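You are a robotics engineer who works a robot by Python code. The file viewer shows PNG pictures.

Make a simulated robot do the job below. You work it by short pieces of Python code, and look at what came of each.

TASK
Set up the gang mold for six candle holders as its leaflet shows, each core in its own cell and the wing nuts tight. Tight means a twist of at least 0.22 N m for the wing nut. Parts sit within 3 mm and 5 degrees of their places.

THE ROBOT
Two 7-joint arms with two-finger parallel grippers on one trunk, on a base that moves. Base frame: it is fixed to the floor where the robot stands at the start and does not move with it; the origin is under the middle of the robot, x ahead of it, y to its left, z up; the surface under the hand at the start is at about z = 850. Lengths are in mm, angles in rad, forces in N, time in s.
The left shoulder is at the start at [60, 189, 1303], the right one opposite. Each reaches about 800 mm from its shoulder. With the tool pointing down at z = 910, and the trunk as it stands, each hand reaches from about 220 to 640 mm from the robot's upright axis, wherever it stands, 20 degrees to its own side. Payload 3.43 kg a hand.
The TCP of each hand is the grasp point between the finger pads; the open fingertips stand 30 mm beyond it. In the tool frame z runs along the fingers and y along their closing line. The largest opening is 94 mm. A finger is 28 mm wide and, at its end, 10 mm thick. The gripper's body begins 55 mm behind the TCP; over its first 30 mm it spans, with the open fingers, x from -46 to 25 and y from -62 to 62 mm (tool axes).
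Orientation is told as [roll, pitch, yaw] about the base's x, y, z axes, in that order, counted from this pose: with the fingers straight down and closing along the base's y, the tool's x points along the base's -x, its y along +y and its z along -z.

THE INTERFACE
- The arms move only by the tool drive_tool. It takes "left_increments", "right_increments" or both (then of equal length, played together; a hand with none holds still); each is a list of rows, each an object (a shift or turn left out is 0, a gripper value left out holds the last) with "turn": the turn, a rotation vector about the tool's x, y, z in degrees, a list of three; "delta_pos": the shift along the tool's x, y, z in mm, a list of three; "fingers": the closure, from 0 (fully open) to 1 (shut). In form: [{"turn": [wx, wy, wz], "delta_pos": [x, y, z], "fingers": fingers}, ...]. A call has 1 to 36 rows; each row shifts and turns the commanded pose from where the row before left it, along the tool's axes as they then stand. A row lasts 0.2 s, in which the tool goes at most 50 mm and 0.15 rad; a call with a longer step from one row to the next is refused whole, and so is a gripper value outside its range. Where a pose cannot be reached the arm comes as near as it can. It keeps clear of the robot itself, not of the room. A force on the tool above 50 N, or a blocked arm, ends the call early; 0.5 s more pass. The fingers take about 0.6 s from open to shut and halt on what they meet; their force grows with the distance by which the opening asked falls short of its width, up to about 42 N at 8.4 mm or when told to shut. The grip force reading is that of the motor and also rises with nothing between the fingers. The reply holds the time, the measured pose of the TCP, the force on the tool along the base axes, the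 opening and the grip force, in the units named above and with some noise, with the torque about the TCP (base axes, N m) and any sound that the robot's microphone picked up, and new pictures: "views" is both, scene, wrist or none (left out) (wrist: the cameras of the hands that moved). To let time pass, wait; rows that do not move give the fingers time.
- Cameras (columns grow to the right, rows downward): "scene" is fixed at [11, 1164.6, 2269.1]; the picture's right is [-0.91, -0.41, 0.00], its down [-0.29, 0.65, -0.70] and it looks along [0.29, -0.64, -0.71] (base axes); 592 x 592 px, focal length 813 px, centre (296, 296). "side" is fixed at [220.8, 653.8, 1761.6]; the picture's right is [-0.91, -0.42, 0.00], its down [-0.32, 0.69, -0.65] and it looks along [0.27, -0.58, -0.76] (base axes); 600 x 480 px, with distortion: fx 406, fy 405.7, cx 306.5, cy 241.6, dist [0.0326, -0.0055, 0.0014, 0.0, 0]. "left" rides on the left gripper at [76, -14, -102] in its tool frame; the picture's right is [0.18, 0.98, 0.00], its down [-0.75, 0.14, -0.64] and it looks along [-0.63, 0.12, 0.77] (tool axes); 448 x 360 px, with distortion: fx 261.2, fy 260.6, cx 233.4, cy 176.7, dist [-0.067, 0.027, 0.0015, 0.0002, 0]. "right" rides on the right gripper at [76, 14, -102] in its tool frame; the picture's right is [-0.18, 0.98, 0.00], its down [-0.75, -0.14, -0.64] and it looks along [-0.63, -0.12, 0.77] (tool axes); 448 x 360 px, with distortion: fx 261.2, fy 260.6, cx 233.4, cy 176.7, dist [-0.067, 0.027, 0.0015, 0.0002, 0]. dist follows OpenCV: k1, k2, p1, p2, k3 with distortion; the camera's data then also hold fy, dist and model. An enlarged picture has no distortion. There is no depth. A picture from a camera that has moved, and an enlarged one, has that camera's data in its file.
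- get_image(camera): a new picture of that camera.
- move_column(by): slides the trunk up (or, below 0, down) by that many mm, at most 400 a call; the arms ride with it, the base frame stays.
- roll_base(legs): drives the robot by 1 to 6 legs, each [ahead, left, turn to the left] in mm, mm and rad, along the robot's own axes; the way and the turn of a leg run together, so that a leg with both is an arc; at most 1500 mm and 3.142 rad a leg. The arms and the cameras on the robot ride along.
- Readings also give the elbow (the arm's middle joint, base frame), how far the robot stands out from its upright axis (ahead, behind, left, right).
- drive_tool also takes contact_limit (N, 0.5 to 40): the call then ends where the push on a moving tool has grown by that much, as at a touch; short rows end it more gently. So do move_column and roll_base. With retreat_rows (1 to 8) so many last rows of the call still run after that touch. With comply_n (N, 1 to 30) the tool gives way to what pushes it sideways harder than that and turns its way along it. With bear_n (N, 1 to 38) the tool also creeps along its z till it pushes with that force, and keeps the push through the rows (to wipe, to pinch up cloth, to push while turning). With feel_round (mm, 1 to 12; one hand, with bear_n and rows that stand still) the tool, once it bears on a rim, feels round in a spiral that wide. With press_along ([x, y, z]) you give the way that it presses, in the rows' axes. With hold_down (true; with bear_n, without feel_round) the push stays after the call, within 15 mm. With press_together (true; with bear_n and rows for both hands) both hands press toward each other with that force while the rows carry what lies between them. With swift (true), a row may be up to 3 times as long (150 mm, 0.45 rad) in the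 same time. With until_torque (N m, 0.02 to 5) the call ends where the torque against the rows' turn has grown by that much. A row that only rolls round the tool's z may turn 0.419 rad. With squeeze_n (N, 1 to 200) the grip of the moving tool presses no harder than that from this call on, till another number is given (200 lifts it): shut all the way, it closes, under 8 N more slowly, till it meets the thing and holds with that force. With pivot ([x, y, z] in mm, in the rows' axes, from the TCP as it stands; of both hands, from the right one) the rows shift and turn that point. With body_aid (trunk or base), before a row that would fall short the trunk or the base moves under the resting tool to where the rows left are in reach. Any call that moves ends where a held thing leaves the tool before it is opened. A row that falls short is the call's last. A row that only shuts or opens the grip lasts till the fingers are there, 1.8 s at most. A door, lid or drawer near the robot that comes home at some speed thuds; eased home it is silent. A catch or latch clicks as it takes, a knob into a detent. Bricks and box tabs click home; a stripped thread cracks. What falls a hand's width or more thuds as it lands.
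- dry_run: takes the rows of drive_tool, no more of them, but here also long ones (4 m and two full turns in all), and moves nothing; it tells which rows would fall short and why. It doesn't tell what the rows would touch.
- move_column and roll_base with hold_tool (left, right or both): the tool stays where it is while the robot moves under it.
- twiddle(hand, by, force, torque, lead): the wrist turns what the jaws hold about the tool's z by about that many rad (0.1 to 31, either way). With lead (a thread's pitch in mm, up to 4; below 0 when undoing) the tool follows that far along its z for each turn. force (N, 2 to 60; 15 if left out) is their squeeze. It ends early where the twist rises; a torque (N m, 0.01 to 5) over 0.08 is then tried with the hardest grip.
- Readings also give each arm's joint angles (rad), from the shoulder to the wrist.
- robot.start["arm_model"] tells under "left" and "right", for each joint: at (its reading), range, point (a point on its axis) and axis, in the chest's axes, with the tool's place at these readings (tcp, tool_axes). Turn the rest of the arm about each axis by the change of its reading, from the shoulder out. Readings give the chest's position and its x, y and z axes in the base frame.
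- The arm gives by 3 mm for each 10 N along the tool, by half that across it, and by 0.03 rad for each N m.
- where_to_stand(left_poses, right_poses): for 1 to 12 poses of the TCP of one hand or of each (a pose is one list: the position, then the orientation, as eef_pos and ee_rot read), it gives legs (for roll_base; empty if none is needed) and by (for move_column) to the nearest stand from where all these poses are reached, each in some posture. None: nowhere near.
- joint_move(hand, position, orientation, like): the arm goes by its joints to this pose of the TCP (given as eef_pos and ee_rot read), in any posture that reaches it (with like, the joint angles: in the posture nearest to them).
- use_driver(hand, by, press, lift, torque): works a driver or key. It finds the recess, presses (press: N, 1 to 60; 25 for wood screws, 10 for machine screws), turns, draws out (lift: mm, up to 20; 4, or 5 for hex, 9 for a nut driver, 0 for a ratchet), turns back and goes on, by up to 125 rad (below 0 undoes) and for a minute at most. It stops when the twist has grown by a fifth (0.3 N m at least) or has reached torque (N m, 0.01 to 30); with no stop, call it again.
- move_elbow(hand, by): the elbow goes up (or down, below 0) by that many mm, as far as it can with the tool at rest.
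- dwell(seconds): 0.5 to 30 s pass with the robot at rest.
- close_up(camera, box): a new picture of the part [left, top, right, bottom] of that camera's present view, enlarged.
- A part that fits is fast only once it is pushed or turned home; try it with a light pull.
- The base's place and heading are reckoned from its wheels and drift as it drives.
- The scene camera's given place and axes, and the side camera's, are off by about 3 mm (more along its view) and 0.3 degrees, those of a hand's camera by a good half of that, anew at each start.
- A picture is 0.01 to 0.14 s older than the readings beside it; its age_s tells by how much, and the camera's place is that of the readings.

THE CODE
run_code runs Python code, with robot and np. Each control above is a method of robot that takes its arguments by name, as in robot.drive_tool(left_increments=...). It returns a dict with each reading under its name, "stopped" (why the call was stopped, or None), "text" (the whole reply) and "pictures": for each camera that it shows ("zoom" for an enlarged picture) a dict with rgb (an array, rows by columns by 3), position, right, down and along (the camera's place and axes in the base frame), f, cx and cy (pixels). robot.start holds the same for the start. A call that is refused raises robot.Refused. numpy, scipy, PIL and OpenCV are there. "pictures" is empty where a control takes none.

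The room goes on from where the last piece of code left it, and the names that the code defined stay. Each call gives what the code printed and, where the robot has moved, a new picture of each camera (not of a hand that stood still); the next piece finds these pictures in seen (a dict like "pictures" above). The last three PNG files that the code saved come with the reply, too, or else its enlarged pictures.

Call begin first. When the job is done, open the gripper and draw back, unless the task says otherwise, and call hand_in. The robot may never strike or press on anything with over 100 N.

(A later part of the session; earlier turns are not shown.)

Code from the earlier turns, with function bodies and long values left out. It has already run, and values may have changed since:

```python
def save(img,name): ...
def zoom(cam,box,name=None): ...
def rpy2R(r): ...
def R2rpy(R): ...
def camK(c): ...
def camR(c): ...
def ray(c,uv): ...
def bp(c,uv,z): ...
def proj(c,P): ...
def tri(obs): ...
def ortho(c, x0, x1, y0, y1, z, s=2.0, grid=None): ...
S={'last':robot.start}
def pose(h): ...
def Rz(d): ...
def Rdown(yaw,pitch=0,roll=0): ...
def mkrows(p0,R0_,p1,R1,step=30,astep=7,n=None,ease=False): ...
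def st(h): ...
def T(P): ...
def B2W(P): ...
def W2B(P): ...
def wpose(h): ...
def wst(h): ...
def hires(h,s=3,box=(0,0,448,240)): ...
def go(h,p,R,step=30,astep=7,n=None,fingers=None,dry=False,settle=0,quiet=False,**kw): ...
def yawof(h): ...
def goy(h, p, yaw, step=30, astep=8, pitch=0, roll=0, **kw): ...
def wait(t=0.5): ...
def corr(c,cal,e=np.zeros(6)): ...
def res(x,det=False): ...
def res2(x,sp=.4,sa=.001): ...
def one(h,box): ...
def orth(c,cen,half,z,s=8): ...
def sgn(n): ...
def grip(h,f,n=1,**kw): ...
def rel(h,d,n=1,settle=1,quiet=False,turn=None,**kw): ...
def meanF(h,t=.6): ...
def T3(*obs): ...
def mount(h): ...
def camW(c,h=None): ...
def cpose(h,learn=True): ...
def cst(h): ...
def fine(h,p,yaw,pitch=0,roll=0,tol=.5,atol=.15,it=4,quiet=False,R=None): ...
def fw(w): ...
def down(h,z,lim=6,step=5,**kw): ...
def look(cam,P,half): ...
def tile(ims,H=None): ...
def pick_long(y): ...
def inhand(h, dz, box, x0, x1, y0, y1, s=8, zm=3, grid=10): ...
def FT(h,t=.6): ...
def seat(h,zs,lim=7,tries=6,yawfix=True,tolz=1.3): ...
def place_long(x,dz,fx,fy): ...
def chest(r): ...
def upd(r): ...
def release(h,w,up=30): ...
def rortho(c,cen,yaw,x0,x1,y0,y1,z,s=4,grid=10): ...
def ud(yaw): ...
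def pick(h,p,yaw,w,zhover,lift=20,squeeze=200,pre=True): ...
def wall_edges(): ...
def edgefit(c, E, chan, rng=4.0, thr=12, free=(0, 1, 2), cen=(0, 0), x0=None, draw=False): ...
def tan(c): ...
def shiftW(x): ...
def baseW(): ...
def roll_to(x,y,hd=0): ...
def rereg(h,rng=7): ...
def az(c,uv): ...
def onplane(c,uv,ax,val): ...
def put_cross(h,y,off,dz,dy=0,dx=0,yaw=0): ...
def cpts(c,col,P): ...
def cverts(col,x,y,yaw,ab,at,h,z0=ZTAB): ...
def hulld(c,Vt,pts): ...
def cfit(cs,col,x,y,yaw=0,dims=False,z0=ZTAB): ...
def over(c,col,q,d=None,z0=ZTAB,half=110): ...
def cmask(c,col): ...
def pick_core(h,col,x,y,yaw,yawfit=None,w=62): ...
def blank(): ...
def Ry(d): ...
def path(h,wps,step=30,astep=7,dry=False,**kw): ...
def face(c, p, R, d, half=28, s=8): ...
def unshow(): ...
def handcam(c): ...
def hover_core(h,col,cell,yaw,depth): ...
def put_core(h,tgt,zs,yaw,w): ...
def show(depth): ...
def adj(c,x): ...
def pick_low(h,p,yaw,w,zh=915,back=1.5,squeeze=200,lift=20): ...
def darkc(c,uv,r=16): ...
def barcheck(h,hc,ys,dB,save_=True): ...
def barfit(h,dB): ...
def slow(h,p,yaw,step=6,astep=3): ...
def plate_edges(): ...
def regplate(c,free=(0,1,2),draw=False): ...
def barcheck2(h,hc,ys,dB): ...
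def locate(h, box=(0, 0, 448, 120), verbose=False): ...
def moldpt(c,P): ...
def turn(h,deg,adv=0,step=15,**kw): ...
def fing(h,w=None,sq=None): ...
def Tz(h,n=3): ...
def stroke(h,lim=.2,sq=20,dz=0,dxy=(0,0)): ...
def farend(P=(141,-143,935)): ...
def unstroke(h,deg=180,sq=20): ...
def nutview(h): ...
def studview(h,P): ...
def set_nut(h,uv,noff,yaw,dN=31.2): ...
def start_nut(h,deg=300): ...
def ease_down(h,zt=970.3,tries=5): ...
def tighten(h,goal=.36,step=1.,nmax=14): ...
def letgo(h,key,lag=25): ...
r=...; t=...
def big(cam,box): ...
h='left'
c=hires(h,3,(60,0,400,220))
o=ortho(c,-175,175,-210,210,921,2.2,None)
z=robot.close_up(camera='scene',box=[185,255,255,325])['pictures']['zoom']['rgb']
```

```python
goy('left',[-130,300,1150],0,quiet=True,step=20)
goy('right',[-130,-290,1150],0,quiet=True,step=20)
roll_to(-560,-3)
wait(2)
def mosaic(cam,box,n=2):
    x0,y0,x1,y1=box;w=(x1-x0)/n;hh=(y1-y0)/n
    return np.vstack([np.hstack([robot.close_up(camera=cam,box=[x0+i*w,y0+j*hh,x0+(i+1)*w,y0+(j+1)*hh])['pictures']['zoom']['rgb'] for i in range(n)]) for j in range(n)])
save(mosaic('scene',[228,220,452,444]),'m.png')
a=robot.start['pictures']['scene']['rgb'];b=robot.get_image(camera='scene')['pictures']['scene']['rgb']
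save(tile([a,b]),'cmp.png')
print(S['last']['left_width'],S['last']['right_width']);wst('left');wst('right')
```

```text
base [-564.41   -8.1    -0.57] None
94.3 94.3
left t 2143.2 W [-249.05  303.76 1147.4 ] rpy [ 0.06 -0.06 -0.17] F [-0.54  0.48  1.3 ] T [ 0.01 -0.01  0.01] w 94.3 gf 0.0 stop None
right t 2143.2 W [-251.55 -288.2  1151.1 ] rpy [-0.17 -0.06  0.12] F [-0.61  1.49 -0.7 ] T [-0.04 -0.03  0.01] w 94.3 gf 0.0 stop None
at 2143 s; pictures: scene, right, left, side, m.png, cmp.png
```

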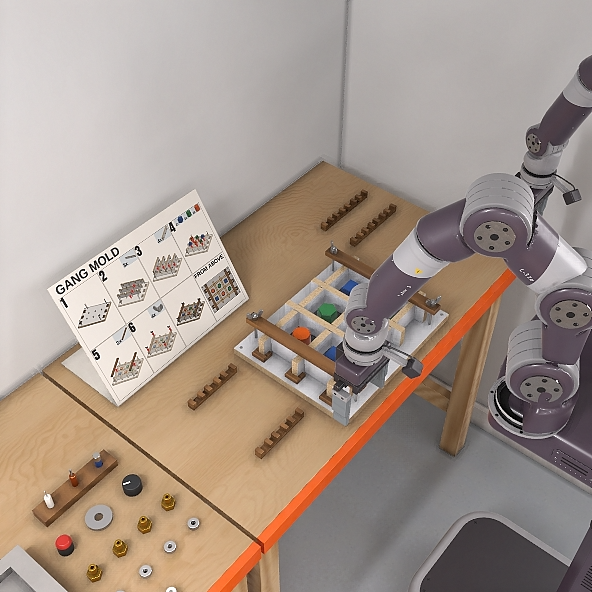

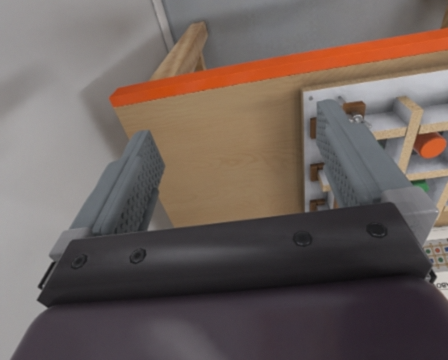

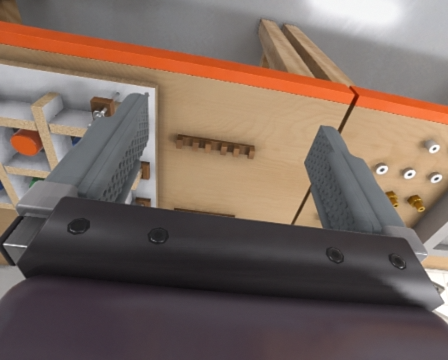

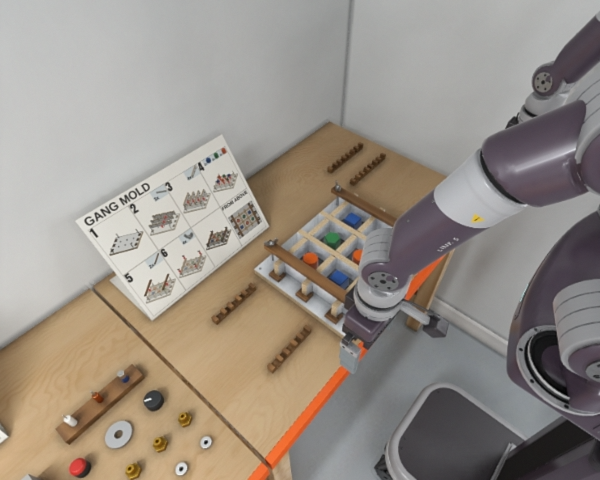

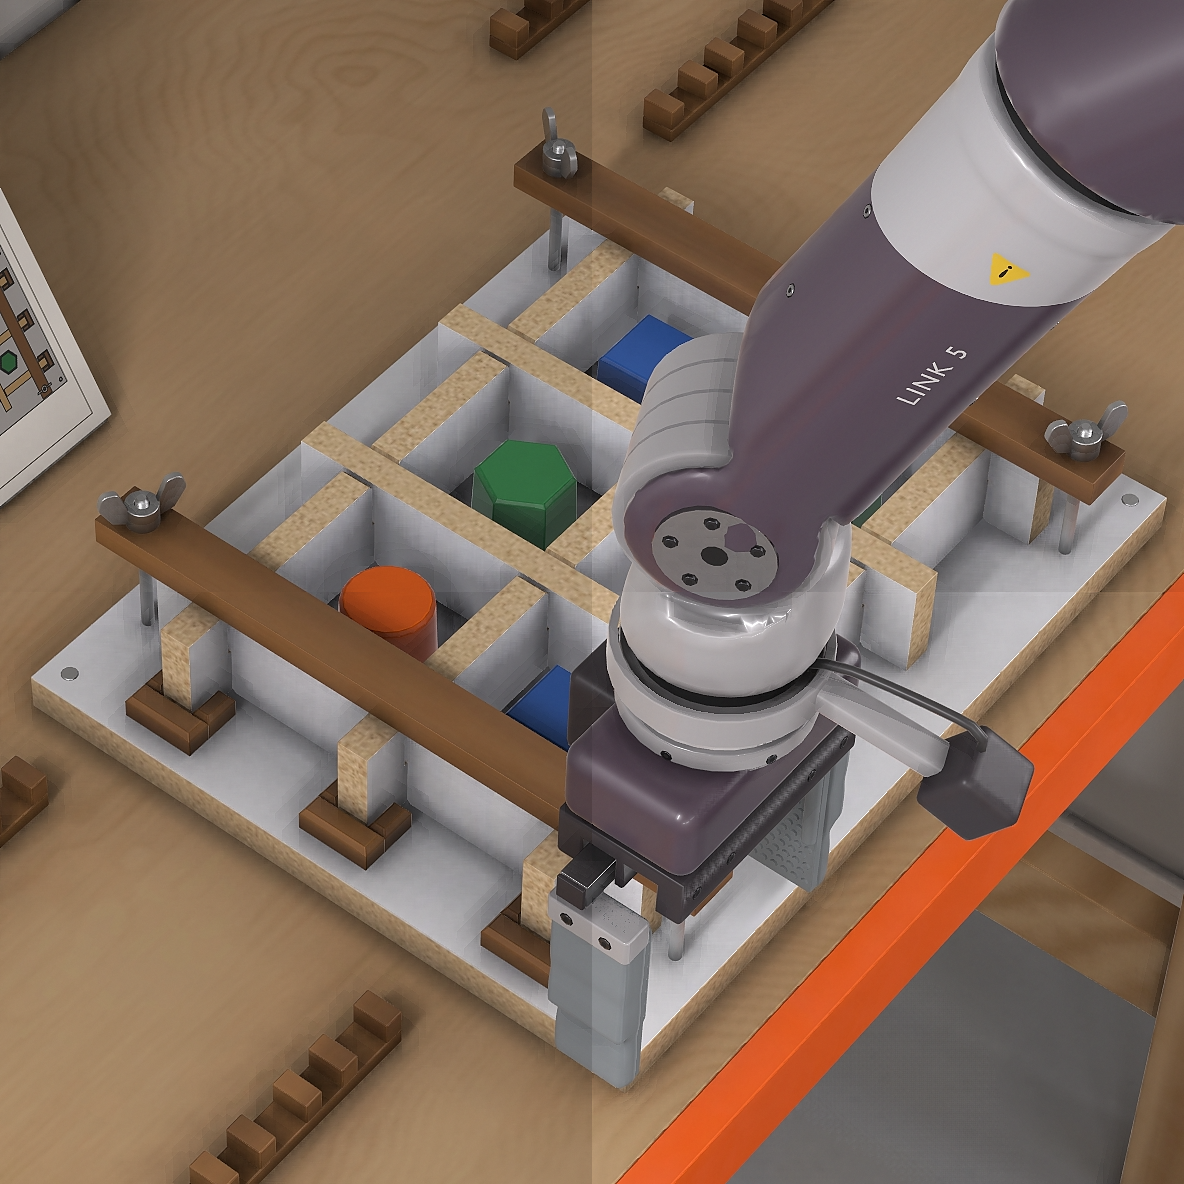

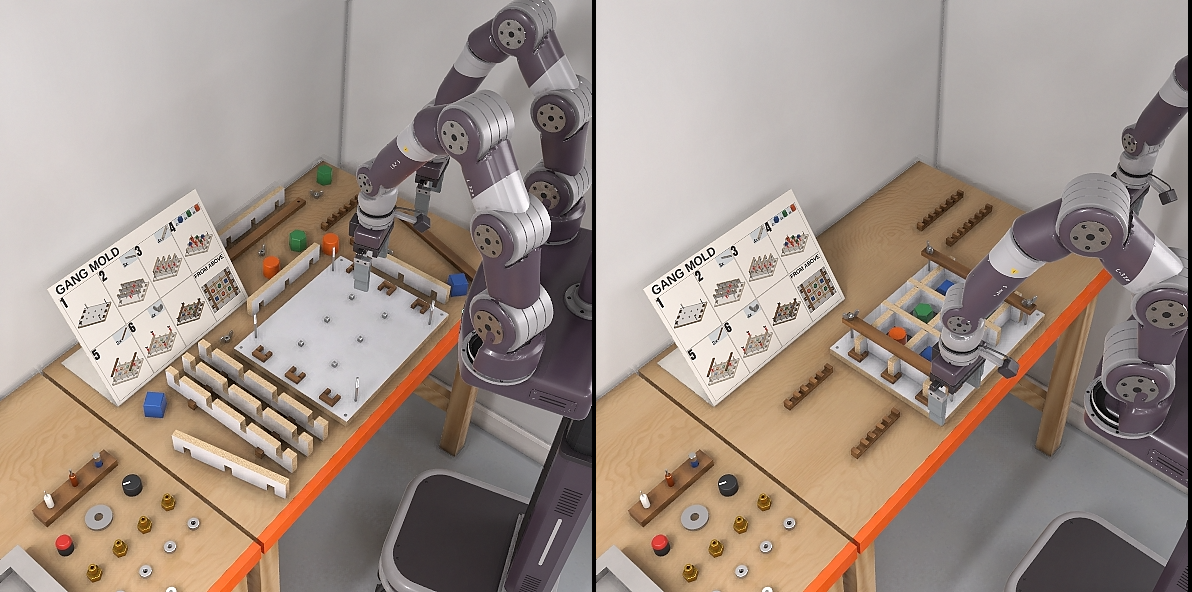

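Request:
hand_in()

```text
Handed in.
```

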